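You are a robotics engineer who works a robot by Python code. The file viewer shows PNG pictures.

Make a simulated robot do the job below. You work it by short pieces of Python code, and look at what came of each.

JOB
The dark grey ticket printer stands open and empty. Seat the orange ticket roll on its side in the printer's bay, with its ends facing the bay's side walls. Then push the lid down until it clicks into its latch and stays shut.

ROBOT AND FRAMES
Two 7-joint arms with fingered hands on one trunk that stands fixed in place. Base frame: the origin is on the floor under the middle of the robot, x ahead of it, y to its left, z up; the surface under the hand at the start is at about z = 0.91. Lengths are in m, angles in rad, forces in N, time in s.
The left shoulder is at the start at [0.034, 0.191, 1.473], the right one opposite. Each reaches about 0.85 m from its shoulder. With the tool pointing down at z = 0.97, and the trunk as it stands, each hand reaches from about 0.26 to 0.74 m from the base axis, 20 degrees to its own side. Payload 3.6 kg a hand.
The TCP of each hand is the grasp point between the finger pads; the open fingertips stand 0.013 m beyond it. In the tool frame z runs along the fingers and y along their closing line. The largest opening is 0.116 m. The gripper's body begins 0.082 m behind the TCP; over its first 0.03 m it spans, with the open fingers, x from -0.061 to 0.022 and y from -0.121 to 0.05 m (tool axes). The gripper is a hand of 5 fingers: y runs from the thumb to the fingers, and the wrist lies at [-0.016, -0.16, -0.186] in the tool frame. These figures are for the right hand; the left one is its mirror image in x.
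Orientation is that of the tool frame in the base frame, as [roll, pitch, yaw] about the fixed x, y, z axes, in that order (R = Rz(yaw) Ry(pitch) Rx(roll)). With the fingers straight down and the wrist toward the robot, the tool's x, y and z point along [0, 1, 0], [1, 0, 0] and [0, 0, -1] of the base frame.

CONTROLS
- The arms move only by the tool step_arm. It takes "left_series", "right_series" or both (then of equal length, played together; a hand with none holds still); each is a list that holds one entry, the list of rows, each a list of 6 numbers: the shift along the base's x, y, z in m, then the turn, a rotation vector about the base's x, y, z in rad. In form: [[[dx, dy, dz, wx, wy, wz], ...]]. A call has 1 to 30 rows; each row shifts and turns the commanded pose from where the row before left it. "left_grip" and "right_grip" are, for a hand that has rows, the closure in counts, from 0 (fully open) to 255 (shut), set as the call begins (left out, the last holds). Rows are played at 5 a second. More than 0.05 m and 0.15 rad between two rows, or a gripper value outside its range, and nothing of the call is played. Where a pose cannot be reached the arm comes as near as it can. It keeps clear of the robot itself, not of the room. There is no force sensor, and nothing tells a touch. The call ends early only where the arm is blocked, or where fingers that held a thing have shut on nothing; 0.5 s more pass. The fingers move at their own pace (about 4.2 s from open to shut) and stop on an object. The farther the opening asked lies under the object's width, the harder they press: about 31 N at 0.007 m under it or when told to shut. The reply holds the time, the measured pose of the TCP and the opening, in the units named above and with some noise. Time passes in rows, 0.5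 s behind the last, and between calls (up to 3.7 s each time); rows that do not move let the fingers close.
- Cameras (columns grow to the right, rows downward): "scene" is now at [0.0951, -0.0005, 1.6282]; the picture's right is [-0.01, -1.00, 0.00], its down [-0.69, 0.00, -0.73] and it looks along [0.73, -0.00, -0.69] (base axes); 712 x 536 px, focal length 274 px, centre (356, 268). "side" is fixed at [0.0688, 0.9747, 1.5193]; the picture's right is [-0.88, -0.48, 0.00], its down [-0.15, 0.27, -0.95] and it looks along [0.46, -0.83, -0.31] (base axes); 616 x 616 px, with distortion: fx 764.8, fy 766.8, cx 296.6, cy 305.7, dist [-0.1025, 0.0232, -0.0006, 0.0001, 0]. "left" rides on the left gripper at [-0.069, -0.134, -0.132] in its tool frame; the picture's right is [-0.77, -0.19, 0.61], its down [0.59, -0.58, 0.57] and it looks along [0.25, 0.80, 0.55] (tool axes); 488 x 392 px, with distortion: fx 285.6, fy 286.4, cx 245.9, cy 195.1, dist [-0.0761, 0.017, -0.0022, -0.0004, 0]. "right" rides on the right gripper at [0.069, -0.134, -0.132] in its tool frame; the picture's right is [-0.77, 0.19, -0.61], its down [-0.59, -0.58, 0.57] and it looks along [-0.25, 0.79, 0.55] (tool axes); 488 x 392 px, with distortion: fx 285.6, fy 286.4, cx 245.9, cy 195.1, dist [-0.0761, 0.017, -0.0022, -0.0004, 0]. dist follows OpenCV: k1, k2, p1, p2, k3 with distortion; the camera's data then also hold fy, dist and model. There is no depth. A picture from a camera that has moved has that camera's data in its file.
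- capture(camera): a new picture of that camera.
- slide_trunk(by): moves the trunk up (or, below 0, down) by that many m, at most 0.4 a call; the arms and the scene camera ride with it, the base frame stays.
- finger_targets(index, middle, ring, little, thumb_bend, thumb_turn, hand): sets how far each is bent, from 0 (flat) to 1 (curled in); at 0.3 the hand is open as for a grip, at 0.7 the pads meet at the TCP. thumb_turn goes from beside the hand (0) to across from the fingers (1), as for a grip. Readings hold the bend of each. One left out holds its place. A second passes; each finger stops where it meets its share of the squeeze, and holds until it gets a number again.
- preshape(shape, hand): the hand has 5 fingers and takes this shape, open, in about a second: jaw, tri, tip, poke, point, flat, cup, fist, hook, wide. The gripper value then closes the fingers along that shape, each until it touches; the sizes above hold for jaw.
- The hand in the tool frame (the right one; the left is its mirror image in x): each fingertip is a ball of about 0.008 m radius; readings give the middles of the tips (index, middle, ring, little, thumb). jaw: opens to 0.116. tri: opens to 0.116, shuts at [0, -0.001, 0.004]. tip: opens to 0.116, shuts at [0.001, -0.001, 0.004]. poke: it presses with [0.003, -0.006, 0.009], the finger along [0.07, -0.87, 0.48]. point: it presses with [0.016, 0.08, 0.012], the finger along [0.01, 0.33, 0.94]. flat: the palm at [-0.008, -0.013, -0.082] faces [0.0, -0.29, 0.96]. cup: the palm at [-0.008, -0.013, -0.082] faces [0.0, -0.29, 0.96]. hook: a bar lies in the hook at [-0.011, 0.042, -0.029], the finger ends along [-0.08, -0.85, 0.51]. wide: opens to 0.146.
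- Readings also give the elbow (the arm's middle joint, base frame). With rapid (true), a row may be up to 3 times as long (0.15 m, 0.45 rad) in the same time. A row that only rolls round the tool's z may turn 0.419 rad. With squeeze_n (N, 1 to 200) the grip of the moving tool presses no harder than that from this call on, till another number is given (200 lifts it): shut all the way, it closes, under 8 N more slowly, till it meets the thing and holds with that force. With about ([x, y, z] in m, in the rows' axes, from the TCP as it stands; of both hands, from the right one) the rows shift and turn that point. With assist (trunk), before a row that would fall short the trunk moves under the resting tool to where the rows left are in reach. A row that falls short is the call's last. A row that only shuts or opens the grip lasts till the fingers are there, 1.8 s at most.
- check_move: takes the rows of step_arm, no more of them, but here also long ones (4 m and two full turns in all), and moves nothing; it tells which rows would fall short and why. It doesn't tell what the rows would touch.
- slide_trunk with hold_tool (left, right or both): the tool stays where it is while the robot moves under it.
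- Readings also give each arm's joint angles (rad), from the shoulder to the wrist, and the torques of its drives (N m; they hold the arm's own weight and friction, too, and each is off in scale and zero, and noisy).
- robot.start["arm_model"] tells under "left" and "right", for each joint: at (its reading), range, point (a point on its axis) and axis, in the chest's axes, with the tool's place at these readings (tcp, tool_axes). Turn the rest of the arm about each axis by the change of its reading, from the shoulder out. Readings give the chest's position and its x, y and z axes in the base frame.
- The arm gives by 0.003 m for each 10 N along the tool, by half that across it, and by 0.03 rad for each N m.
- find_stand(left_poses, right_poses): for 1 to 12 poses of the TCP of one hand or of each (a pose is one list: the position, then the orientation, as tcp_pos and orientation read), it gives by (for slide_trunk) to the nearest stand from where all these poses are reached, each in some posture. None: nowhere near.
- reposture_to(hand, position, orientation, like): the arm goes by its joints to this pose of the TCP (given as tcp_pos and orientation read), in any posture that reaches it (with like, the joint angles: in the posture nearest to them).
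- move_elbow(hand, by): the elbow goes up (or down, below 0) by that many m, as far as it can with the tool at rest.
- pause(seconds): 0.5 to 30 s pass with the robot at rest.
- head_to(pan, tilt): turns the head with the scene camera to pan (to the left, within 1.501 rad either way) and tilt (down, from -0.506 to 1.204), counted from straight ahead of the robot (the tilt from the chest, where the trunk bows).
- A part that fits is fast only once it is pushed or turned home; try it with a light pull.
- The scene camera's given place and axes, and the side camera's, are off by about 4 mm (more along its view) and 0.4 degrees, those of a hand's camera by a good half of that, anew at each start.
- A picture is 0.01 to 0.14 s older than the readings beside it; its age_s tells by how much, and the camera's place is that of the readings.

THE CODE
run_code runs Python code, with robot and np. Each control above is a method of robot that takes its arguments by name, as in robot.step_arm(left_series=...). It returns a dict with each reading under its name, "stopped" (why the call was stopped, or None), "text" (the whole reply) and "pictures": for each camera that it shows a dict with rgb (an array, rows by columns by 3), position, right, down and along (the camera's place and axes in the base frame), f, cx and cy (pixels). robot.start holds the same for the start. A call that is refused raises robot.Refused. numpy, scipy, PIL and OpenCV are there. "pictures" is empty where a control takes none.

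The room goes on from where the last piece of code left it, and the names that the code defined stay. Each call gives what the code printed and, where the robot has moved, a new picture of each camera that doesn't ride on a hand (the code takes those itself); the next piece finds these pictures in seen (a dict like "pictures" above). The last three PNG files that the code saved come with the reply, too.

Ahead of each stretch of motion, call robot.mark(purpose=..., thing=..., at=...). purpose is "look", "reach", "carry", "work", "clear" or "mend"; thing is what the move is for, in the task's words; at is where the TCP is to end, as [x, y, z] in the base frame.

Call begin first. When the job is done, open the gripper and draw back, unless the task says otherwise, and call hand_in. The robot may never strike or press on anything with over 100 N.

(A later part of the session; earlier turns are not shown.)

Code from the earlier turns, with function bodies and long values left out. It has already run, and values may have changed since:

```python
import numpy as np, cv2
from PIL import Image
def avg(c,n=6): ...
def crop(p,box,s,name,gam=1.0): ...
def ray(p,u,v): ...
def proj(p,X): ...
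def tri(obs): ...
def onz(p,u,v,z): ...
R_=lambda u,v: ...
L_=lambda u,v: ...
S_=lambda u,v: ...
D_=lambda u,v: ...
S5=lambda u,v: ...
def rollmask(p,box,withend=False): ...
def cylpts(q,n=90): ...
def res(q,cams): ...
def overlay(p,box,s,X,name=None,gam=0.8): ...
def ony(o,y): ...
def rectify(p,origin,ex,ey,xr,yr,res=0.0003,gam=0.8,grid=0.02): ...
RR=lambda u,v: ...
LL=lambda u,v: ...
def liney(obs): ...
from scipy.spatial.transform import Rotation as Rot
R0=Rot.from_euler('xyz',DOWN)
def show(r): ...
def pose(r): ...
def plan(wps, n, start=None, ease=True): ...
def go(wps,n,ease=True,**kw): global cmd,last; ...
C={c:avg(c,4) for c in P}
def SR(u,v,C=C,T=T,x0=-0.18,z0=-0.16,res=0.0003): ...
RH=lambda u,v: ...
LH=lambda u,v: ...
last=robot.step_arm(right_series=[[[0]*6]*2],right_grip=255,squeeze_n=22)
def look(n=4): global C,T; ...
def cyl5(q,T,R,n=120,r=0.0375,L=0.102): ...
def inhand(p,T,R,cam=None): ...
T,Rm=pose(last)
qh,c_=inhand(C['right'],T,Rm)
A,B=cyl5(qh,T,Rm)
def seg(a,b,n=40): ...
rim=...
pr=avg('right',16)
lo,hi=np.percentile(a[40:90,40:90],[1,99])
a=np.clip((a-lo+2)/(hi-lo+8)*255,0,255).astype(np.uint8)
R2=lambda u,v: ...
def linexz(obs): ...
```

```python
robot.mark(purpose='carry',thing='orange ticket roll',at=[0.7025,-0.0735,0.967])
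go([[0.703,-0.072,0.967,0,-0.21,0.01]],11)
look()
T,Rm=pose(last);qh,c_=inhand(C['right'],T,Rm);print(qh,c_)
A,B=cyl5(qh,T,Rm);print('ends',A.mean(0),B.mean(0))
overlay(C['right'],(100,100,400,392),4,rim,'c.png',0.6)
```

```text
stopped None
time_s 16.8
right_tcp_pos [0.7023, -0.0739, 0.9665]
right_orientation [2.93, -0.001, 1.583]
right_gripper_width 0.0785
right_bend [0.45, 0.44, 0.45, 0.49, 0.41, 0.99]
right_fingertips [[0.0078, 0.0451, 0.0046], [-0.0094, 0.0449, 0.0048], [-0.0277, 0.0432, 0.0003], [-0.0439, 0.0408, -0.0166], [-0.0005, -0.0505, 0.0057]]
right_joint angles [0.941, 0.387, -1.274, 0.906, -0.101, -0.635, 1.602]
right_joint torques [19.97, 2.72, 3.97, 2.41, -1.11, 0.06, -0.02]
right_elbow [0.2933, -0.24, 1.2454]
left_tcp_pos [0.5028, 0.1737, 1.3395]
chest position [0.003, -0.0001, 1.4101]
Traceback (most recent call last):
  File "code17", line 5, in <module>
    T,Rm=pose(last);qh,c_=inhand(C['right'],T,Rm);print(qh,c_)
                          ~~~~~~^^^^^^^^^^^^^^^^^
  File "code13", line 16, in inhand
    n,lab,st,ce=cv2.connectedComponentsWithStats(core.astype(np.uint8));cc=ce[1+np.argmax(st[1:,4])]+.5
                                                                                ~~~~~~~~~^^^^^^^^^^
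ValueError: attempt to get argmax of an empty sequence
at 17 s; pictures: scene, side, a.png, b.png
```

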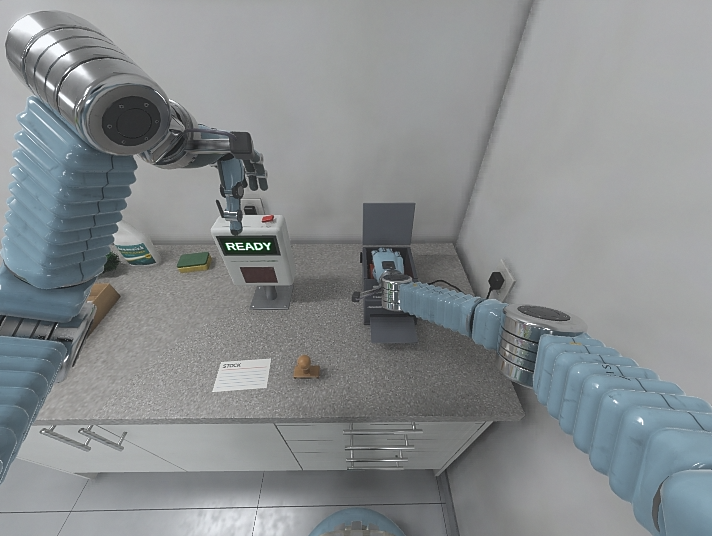

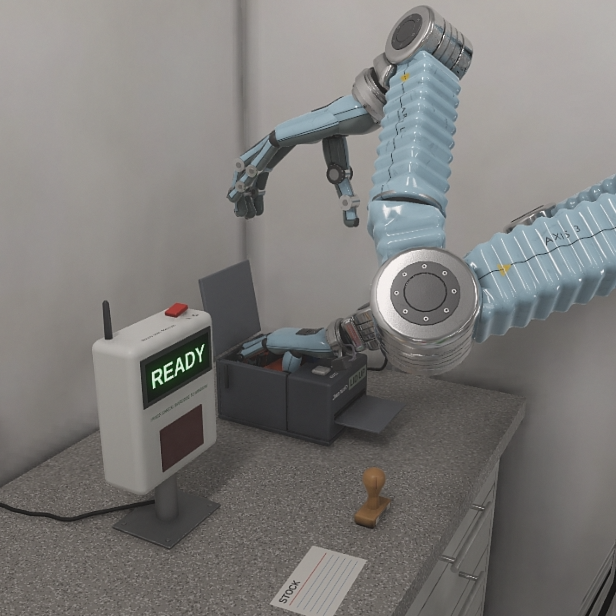

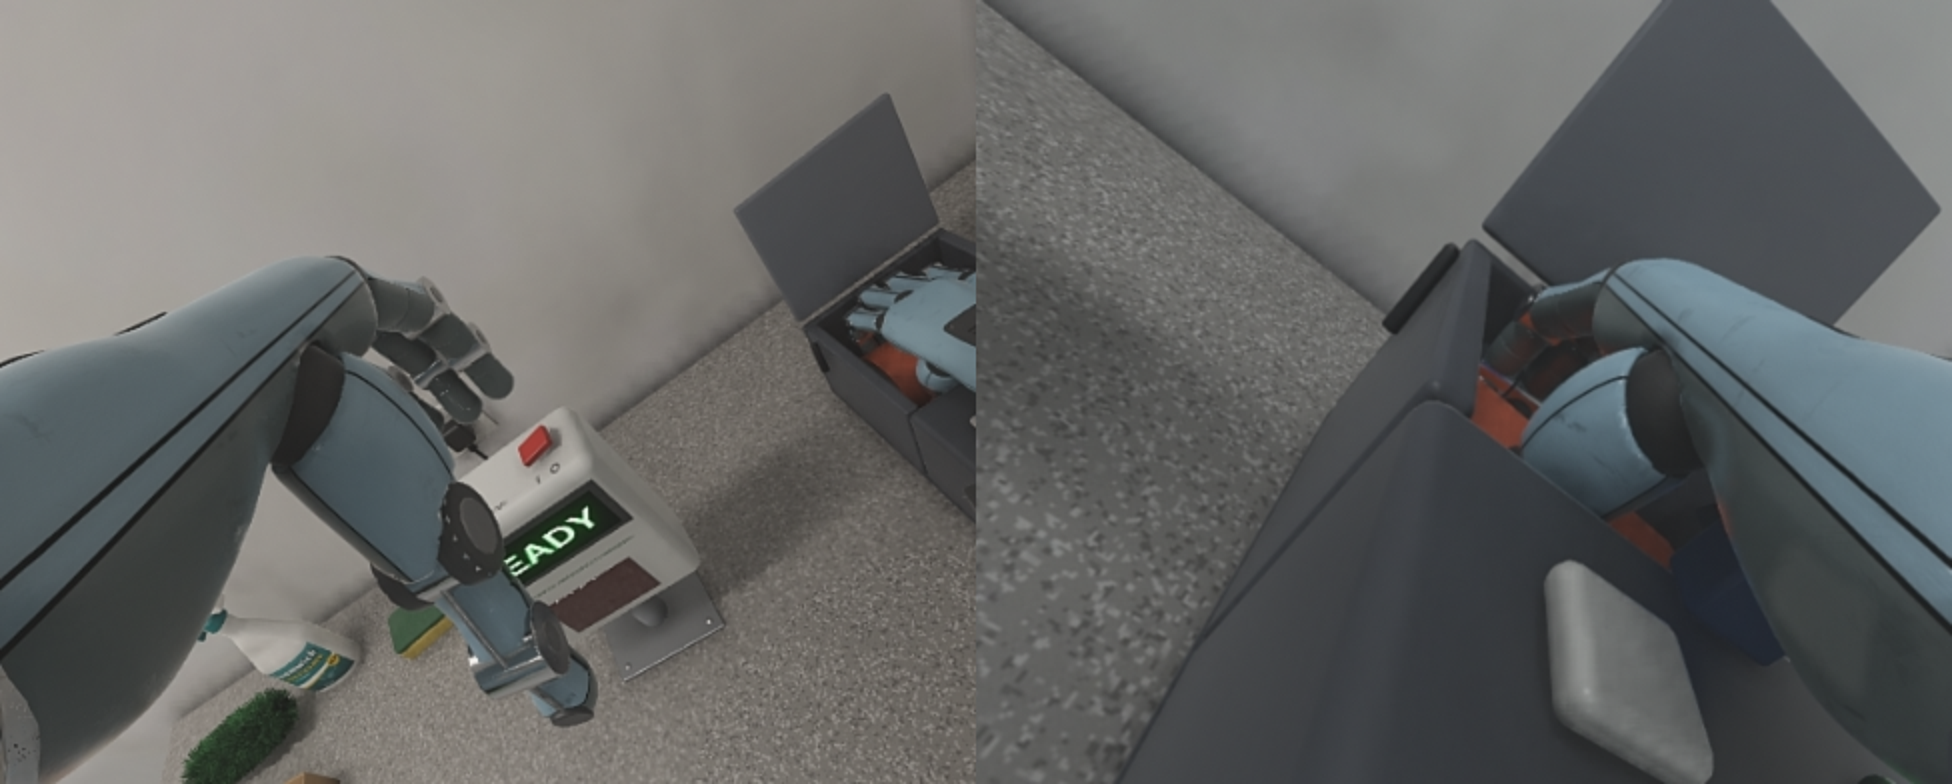

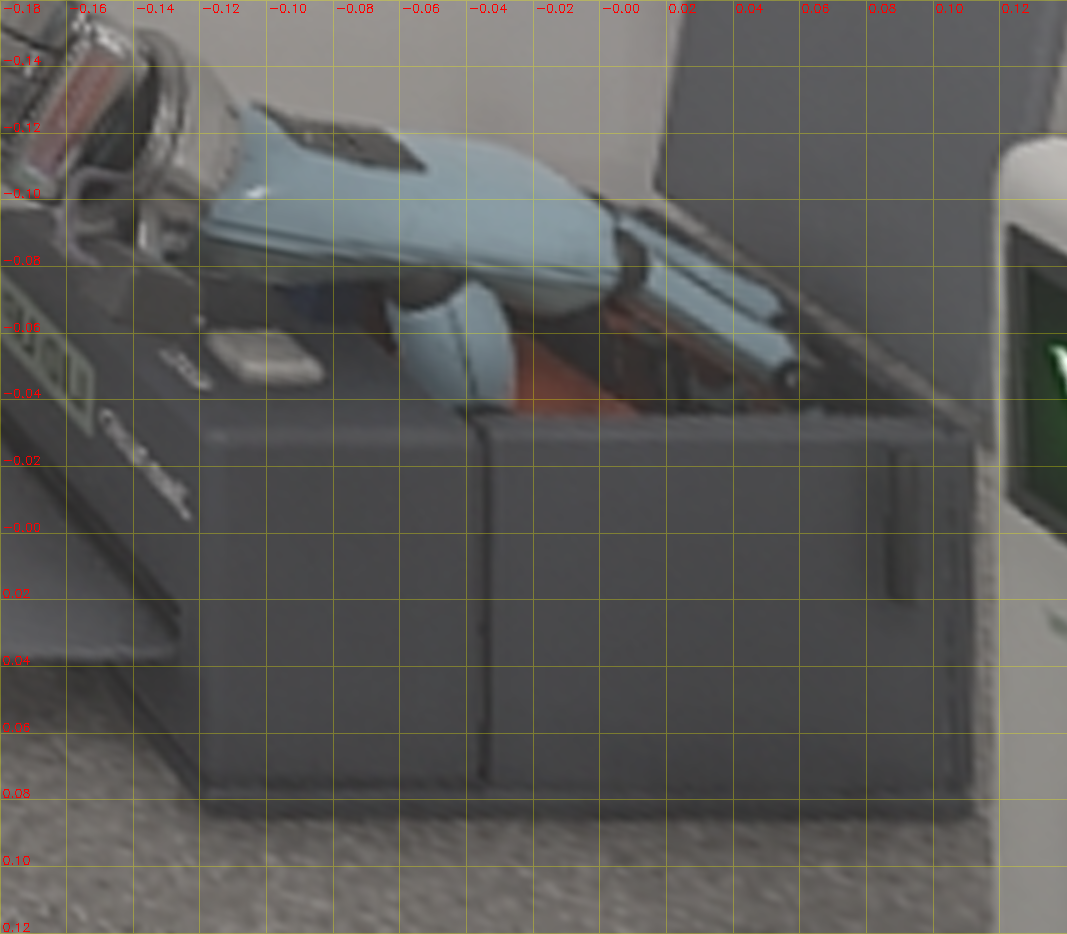

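```python
robot.mark(purpose='clear',thing='orange ticket roll',at=[0.703,-0.073,1.09])
last=robot.step_arm(right_series=[[[0]*6]],right_grip=73);show(last)
if last['stopped'] is None and last['right_fingertips'][0][1]>0.0475:
    go([[0.7035,-0.072,1.09,0,-0.21,0.01]],10)
look()
overlay(C['right'],(100,100,400,392),4,rim,'c.png',0.6)
```

```text
stopped None
time_s 17.4
right_tcp_pos [0.7021, -0.0727, 0.9651]
right_orientation [2.939, -0.001, 1.583]
right_gripper_width 0.083
right_bend [0.43, 0.44, 0.44, 0.48, 0.4, 0.99]
right_fingertips [[0.0093, 0.0469, 0.0047], [-0.0099, 0.0459, 0.0051], [-0.027, 0.0462, 0.0003], [-0.0443, 0.0431, -0.0168], [-0.0009, -0.0524, 0.0045]]
right_joint angles [0.942, 0.386, -1.276, 0.902, -0.089, -0.634, 1.593]
right_joint torques [18.51, 2.37, 3.06, 2.88, -0.93, 0.09, -0.07]
right_elbow [0.2966, -0.2415, 1.2473]
left_tcp_pos [0.5025, 0.1739, 1.3398]
chest position [0.0031, 0.0, 1.4101]
at 17 s; pictures: scene, side, a.png, b.png, c.png
```

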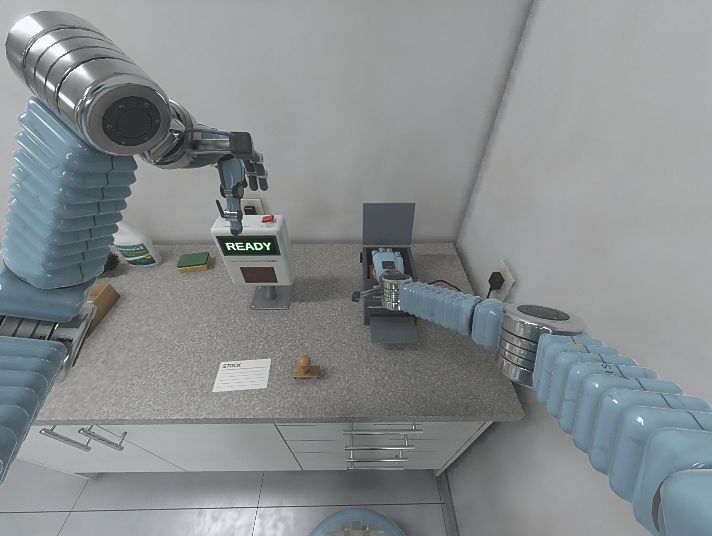

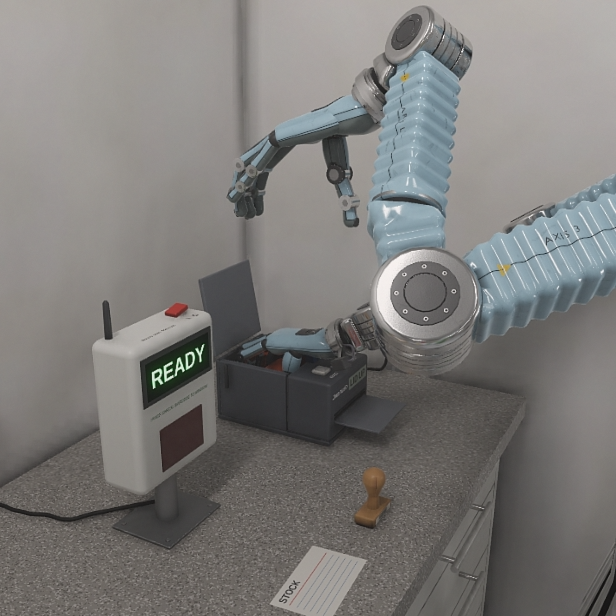

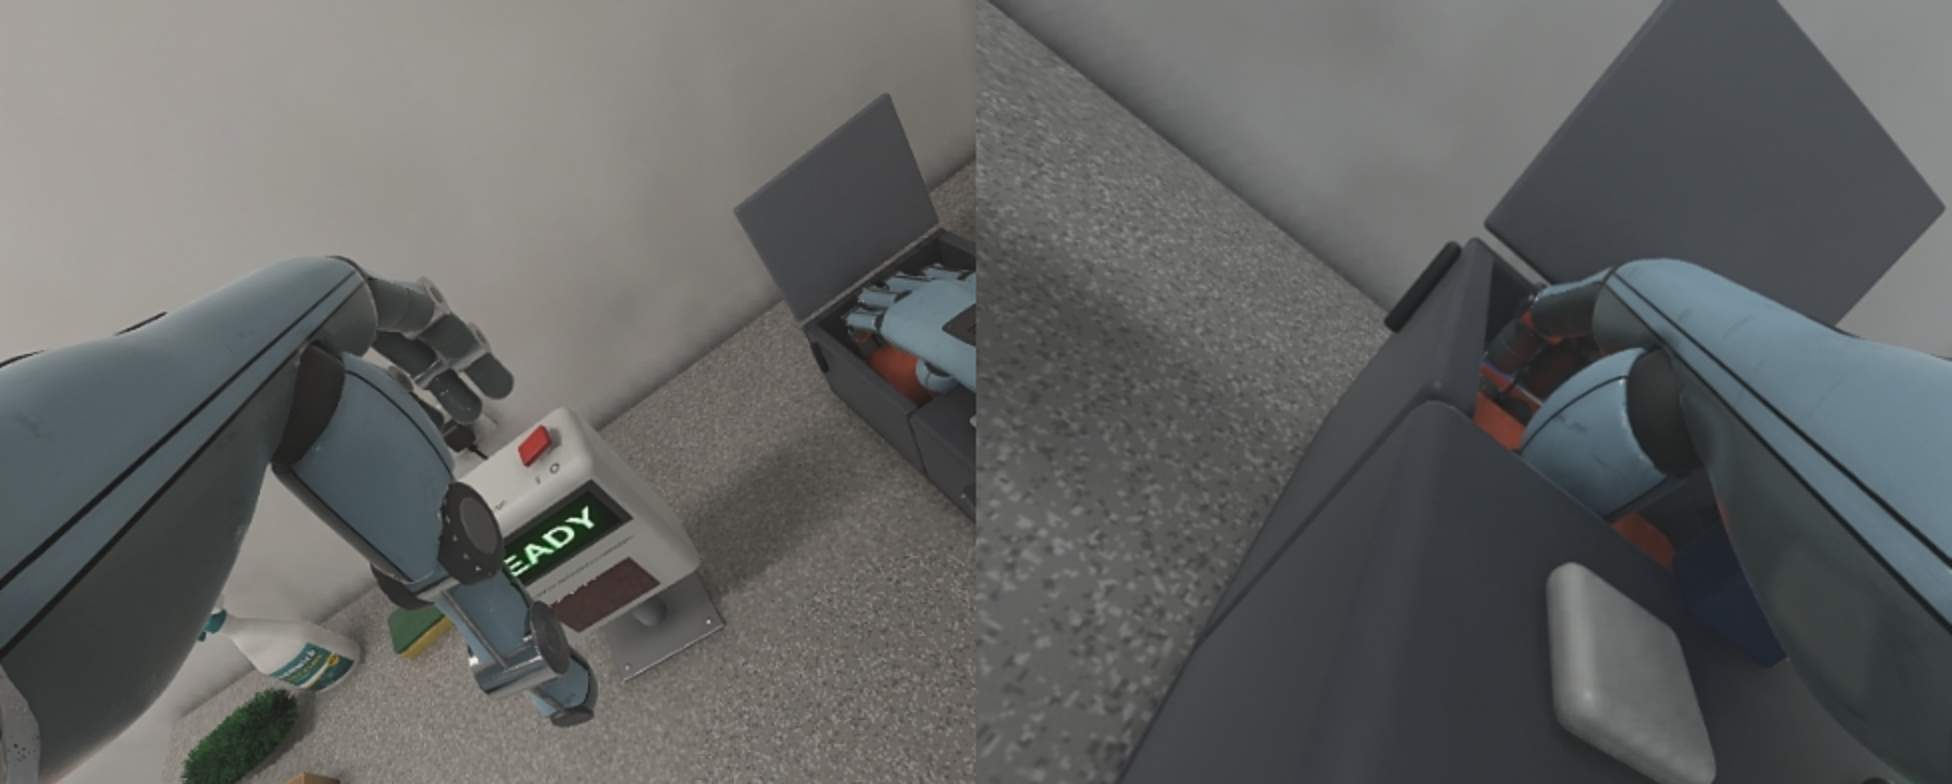

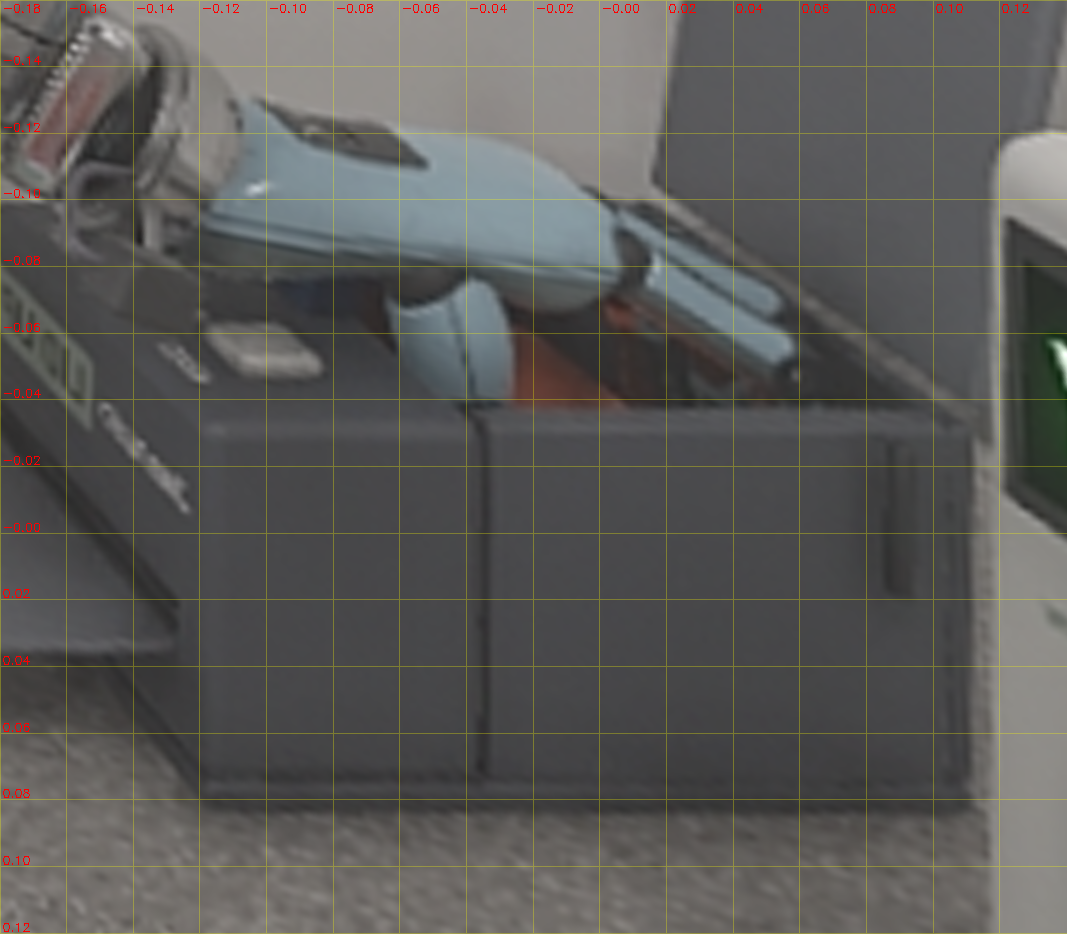

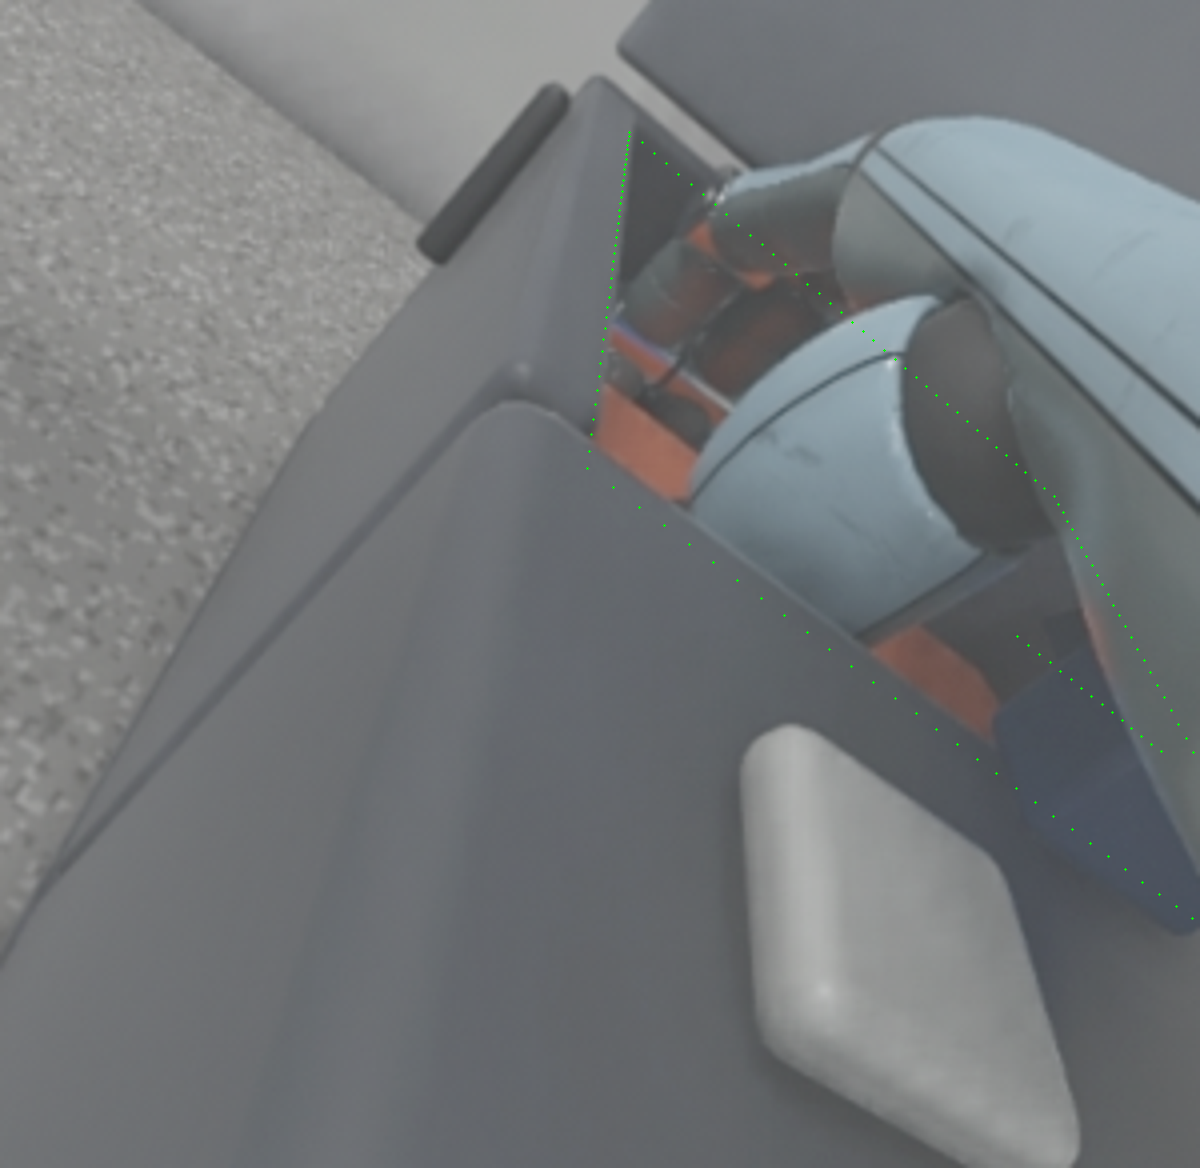

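```python
robot.mark(purpose='clear',thing='orange ticket roll',at=[0.703,-0.073,1.09])
go([[0.703,-0.072,1.09,0,-0.21,0.01]],9)
look()
overlay(C['right'],(100,100,400,392),4,np.vstack([rim,cylpts([0.704,-0.096,0.9575,0,0.0375,0.102])]),'c.png',0.6)
```

```text
stopped None
time_s 19.6
right_tcp_pos [0.7019, -0.0735, 1.0899]
right_orientation [2.932, 0.0, 1.581]
right_gripper_width 0.0837
right_bend [0.42, 0.42, 0.42, 0.41, 0.41, 0.99]
right_fingertips [[0.0092, 0.0489, 0.0049], [-0.0102, 0.0481, 0.0055], [-0.0277, 0.0486, 0.0002], [-0.0443, 0.0533, -0.0153], [0.0004, -0.0497, 0.0053]]
right_joint angles [1.073, 0.607, -1.236, 1.319, 0.183, -0.885, 1.408]
right_joint torques [19.44, 3.96, 5.65, 2.35, -1.3, 0.39, 0.05]
right_elbow [0.3118, -0.2946, 1.3071]
left_tcp_pos [0.502, 0.1738, 1.3401]
chest position [0.0018, -0.0006, 1.4114]
at 20 s; pictures: scene, side, a.png, b.png, c.png
```

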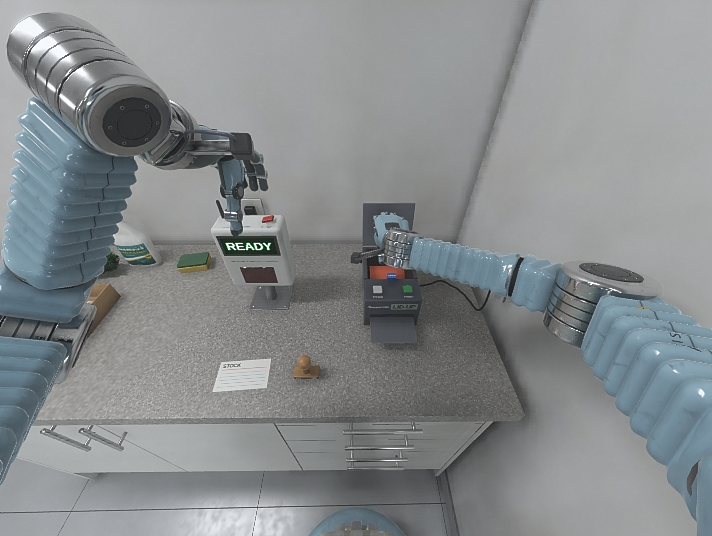

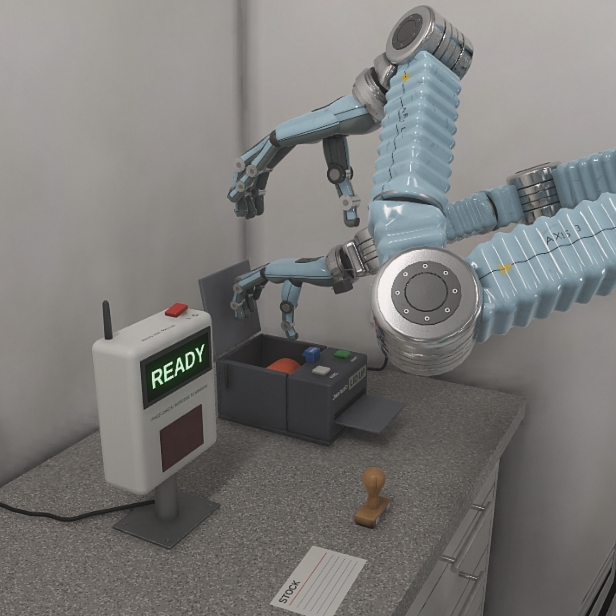

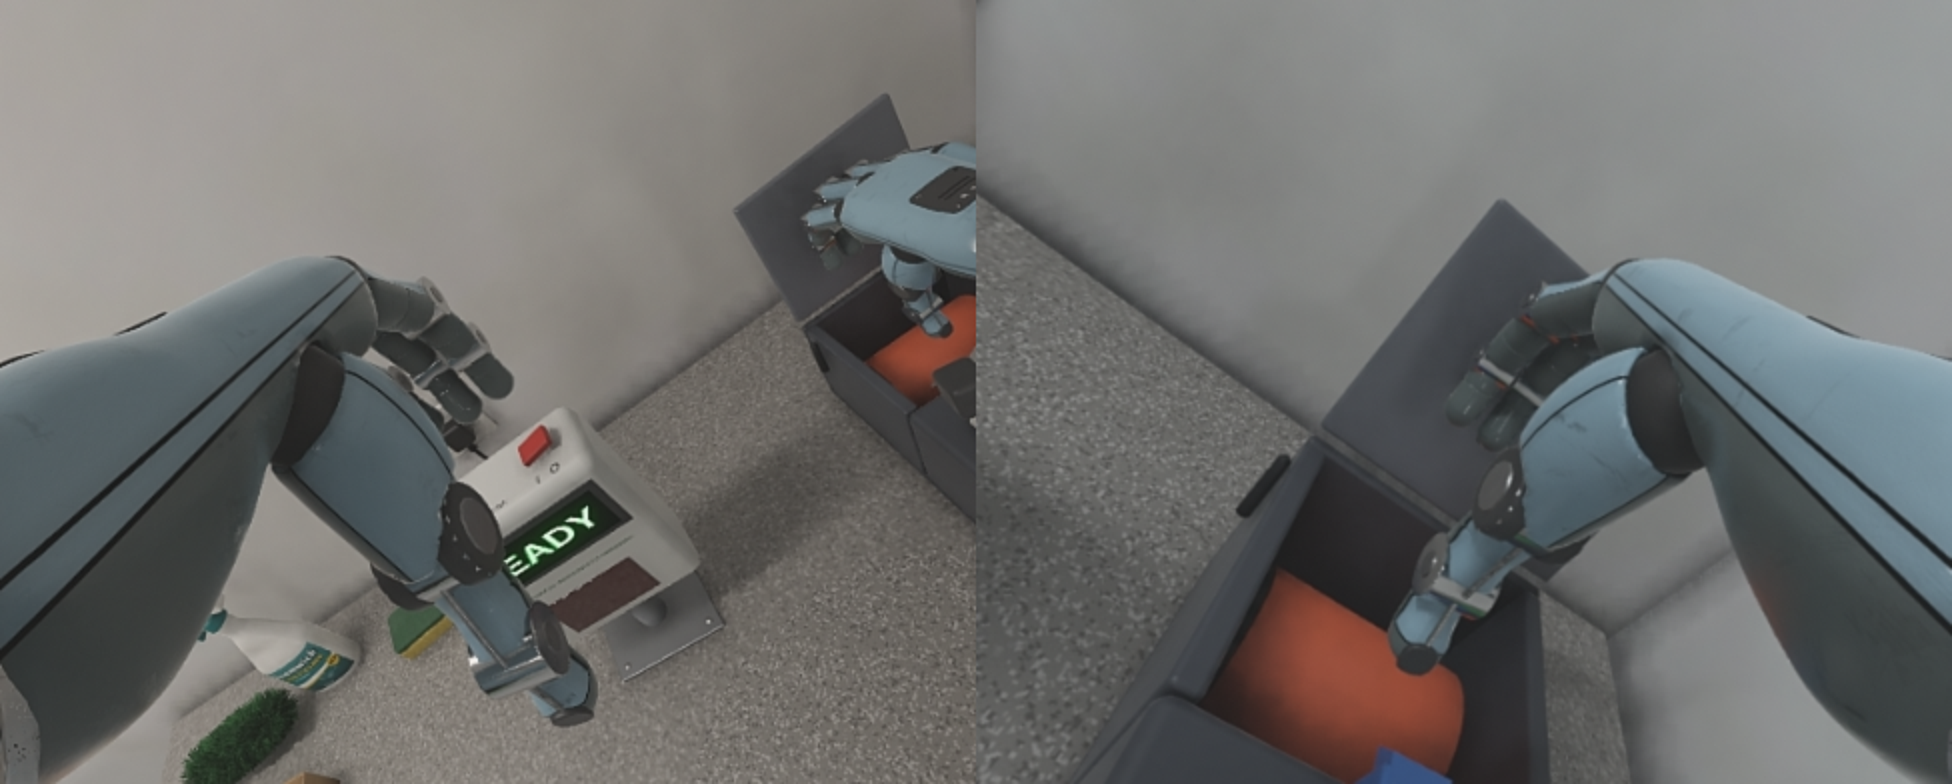

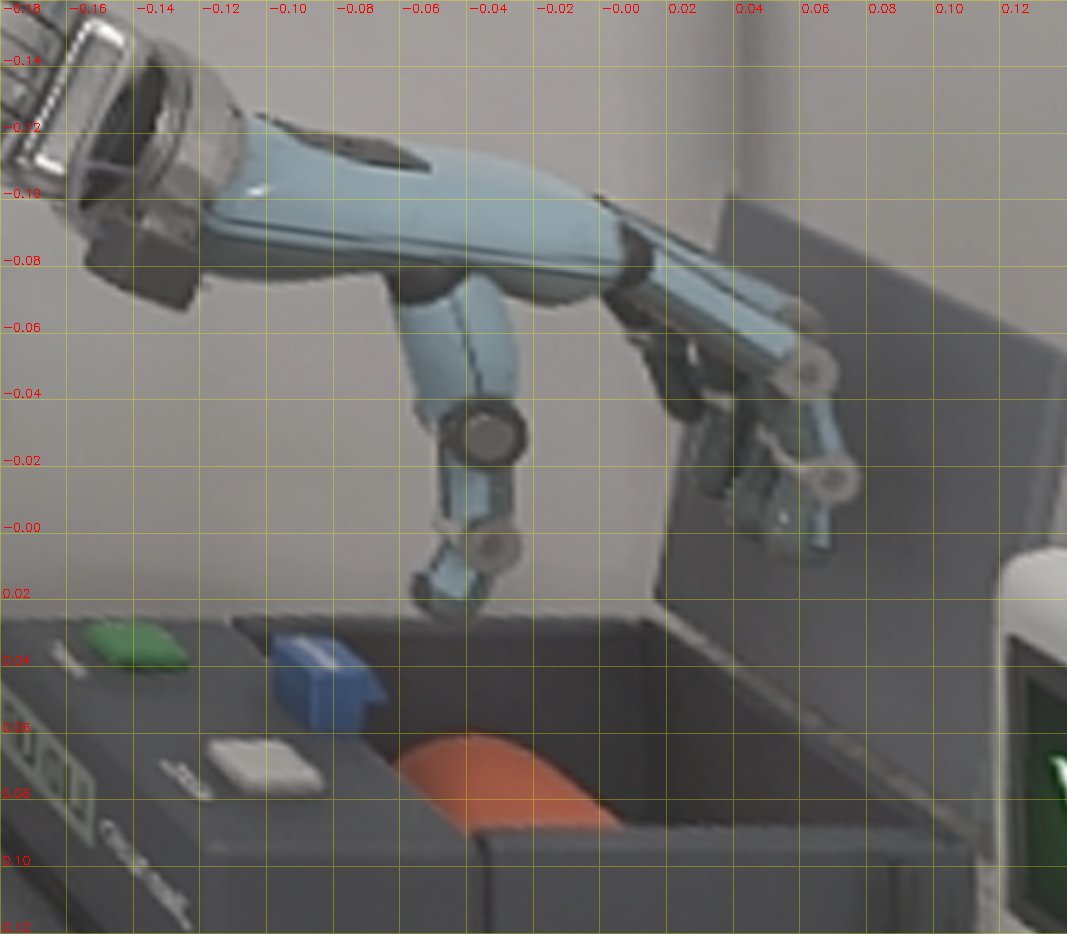

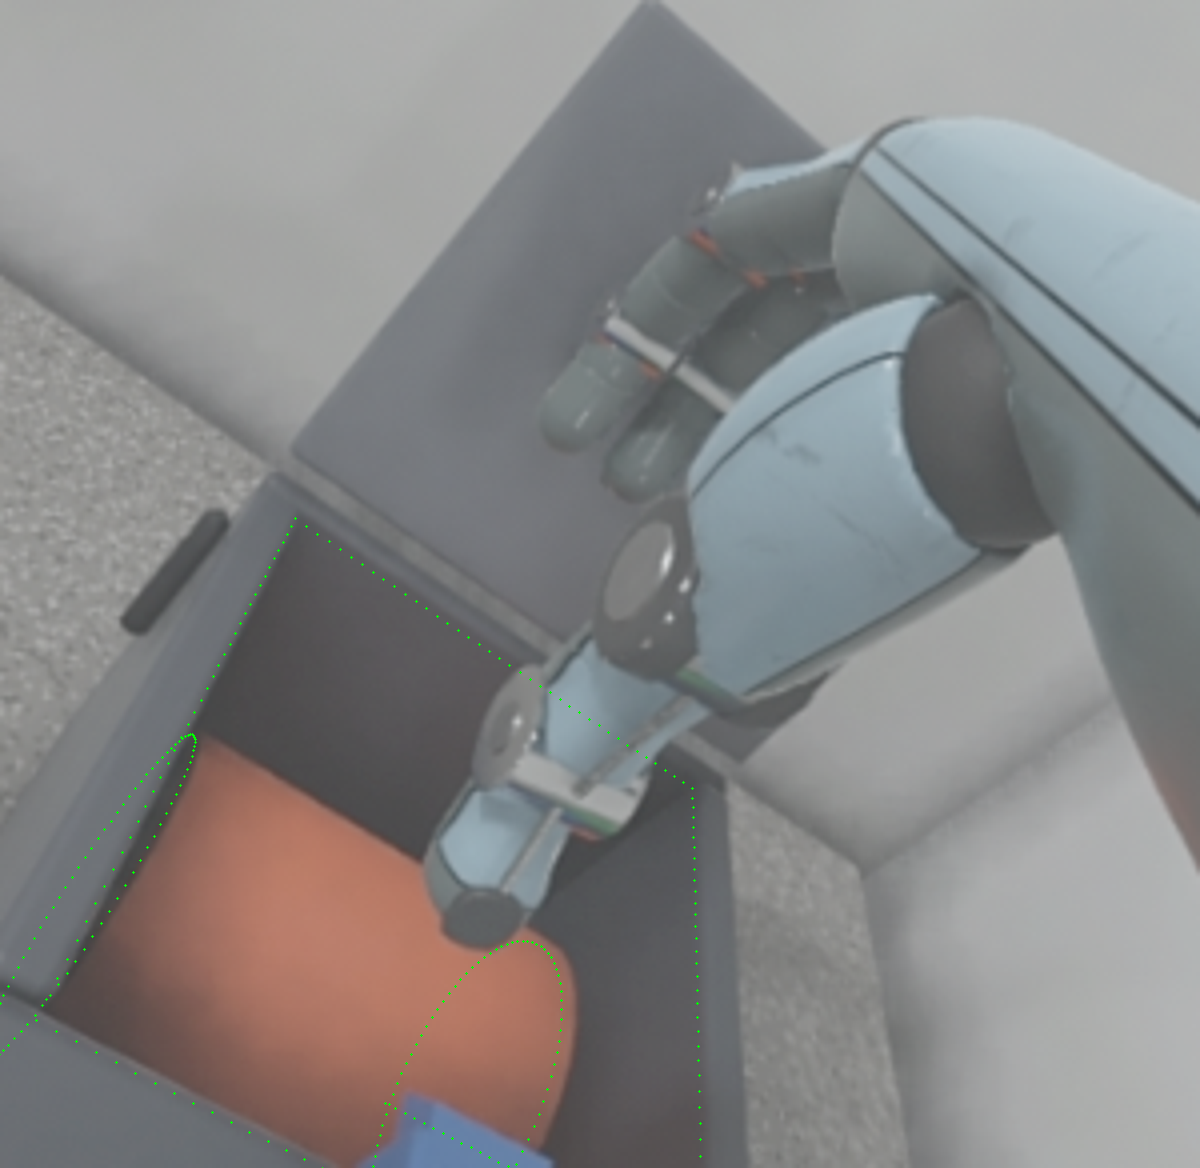

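```python
robot.mark(purpose='reach',thing='printer lid',at=[0.762,-0.092,1.135])
wp=[[0.708,-0.082,1.165,0,-0.13,0.005],[0.737,-0.089,1.194,0,-0.05,0],[0.761,-0.091,1.172,0,-0.01,0],[0.763,-0.091,1.135,0,0,0]]
go(wp,14,right_grip=0)
look()
```

```text
stopped None
time_s 22.9
right_tcp_pos [0.7607, -0.0923, 1.1355]
right_orientation [3.141, -0.001, 1.575]
right_gripper_width 0.1154
right_bend [0.3, 0.3, 0.3, 0.31, 0.3, 0.98]
right_fingertips [[0.0095, 0.0662, 0.0045], [-0.0102, 0.0665, 0.004], [-0.0286, 0.0668, 0.0002], [-0.0443, 0.065, -0.0189], [0.0007, -0.0673, 0.0037]]
right_joint angles [1.311, 0.487, -1.218, 0.822, 0.824, -0.784, 0.857]
right_joint torques [21.14, 5.28, 3.67, 1.48, -0.68, 0.78, 0.04]
right_elbow [0.3461, -0.236, 1.3645]
left_tcp_pos [0.5024, 0.1735, 1.3398]
chest position [0.0024, 0.0012, 1.409]
at 23 s; pictures: scene, side, a.png, b.png
```

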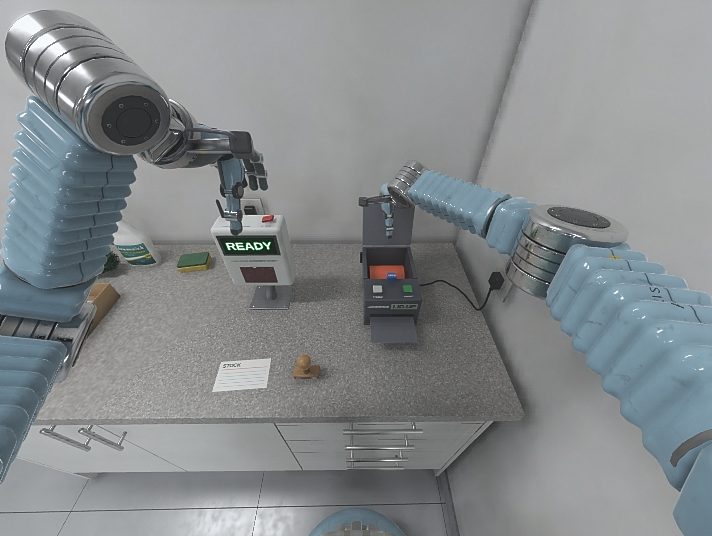

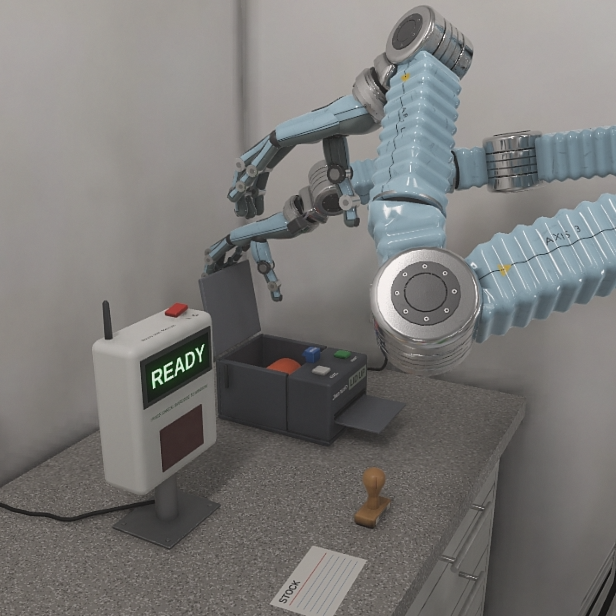

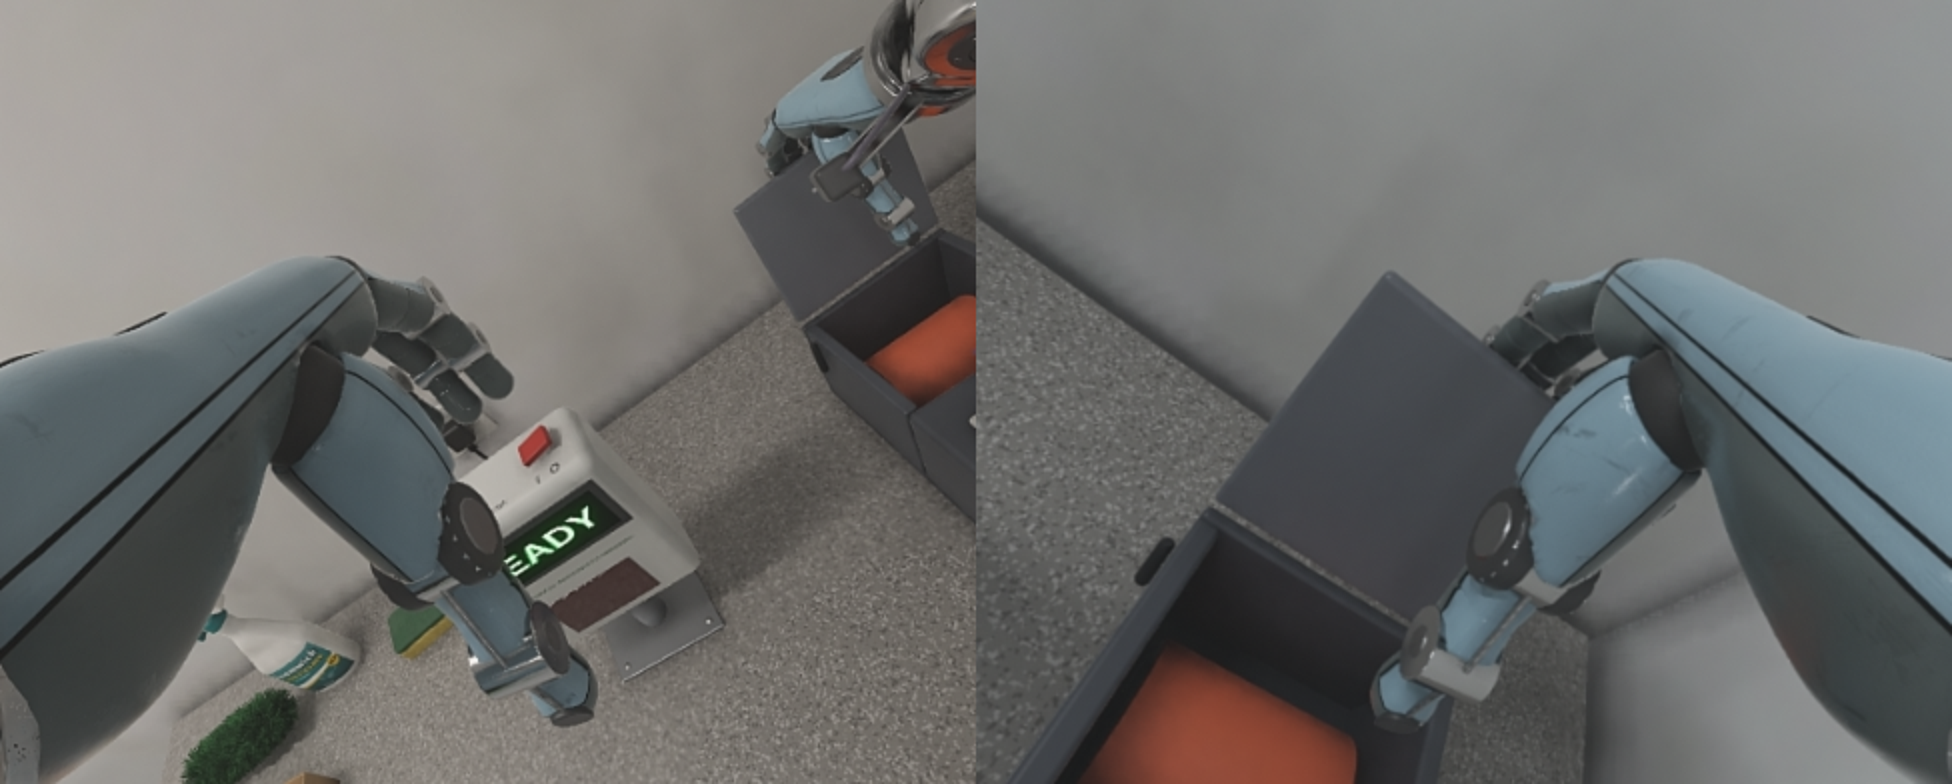

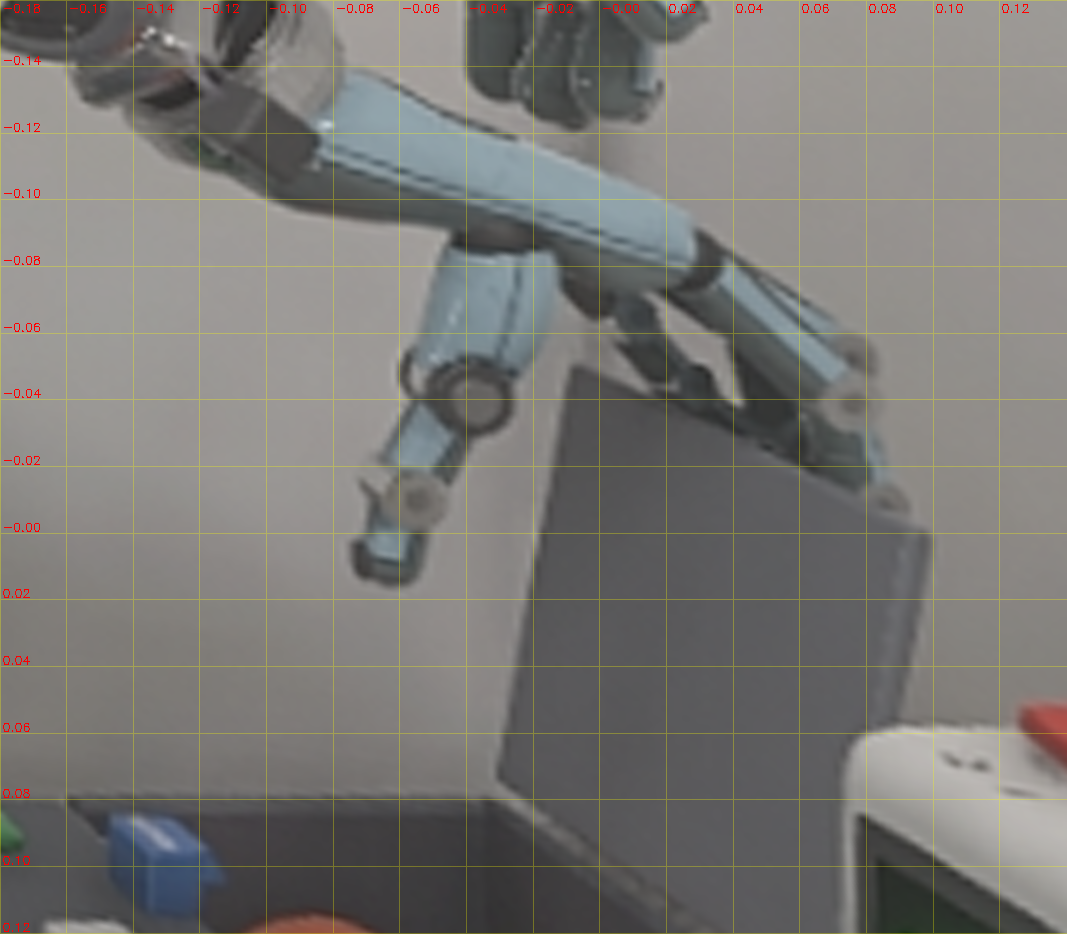

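```python
H=np.array([0.781,-0.091,1.024])
def lidwp(phi,rho=0.112,n=0.0115):
    f=np.radians(phi);tilt=0.2*np.clip((100-phi)/90,0,1)
    tip=H+rho*np.array([-np.cos(f),0,np.sin(f)])+n*np.array([np.sin(f),0,np.cos(f)])
    return list(tip-(Rot.from_rotvec([0,tilt,0])*R0).apply([0,0.066,0.0045]))+[0,tilt,0]
wp=[lidwp(p) for p in np.linspace(95,10,12)]
print(np.array(wp))
robot.mark(purpose='work',thing='printer lid',at=[float(v) for v in lidwp(0)[:3]])
go(wp,18)
look()
```

```text
[[ 0.7363 -0.091   1.1398  0.      0.0111  0.    ]
 [ 0.7213 -0.091   1.1428  0.      0.0283  0.    ]
 [ 0.7063 -0.091   1.1437  0.      0.0455  0.    ]
 [ 0.6914 -0.091   1.1426  0.      0.0626  0.    ]
 [ 0.677  -0.091   1.1395  0.      0.0798  0.    ]
 [ 0.6633 -0.091   1.1345  0.      0.097   0.    ]
 [ 0.6506 -0.091   1.1276  0.      0.1141  0.    ]
 [ 0.639  -0.091   1.1191  0.      0.1313  0.    ]
 [ 0.6289 -0.091   1.1091  0.      0.1485  0.    ]
 [ 0.6205 -0.091   1.0978  0.      0.1657  0.    ]
 [ 0.6137 -0.091   1.0855  0.      0.1828  0.    ]
 [ 0.6089 -0.091   1.0723  0.      0.2     0.    ]]
stopped None
time_s 27.0
right_tcp_pos [0.6079, -0.0919, 1.0727]
right_orientation [-2.943, 0.0, 1.573]
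right_gripper_width 0.1155
right_bend [0.3, 0.3, 0.3, 0.31, 0.3, 0.98]
right_fingertips [[0.0095, 0.0662, 0.0045], [-0.0102, 0.0665, 0.004], [-0.0286, 0.0668, 0.0002], [-0.0443, 0.065, -0.0189], [0.0007, -0.0673, 0.0037]]
right_joint angles [1.138, 0.754, -1.264, 1.529, 0.742, -1.091, 1.19]
right_joint torques [17.12, 3.64, 5.11, 1.5, -0.7, 0.28, 0.01]
right_elbow [0.308, -0.3307, 1.3435]
left_tcp_pos [0.5023, 0.1735, 1.3398]
chest position [0.0032, -0.0009, 1.4098]
at 27 s; pictures: scene, side, a.png, b.png
```

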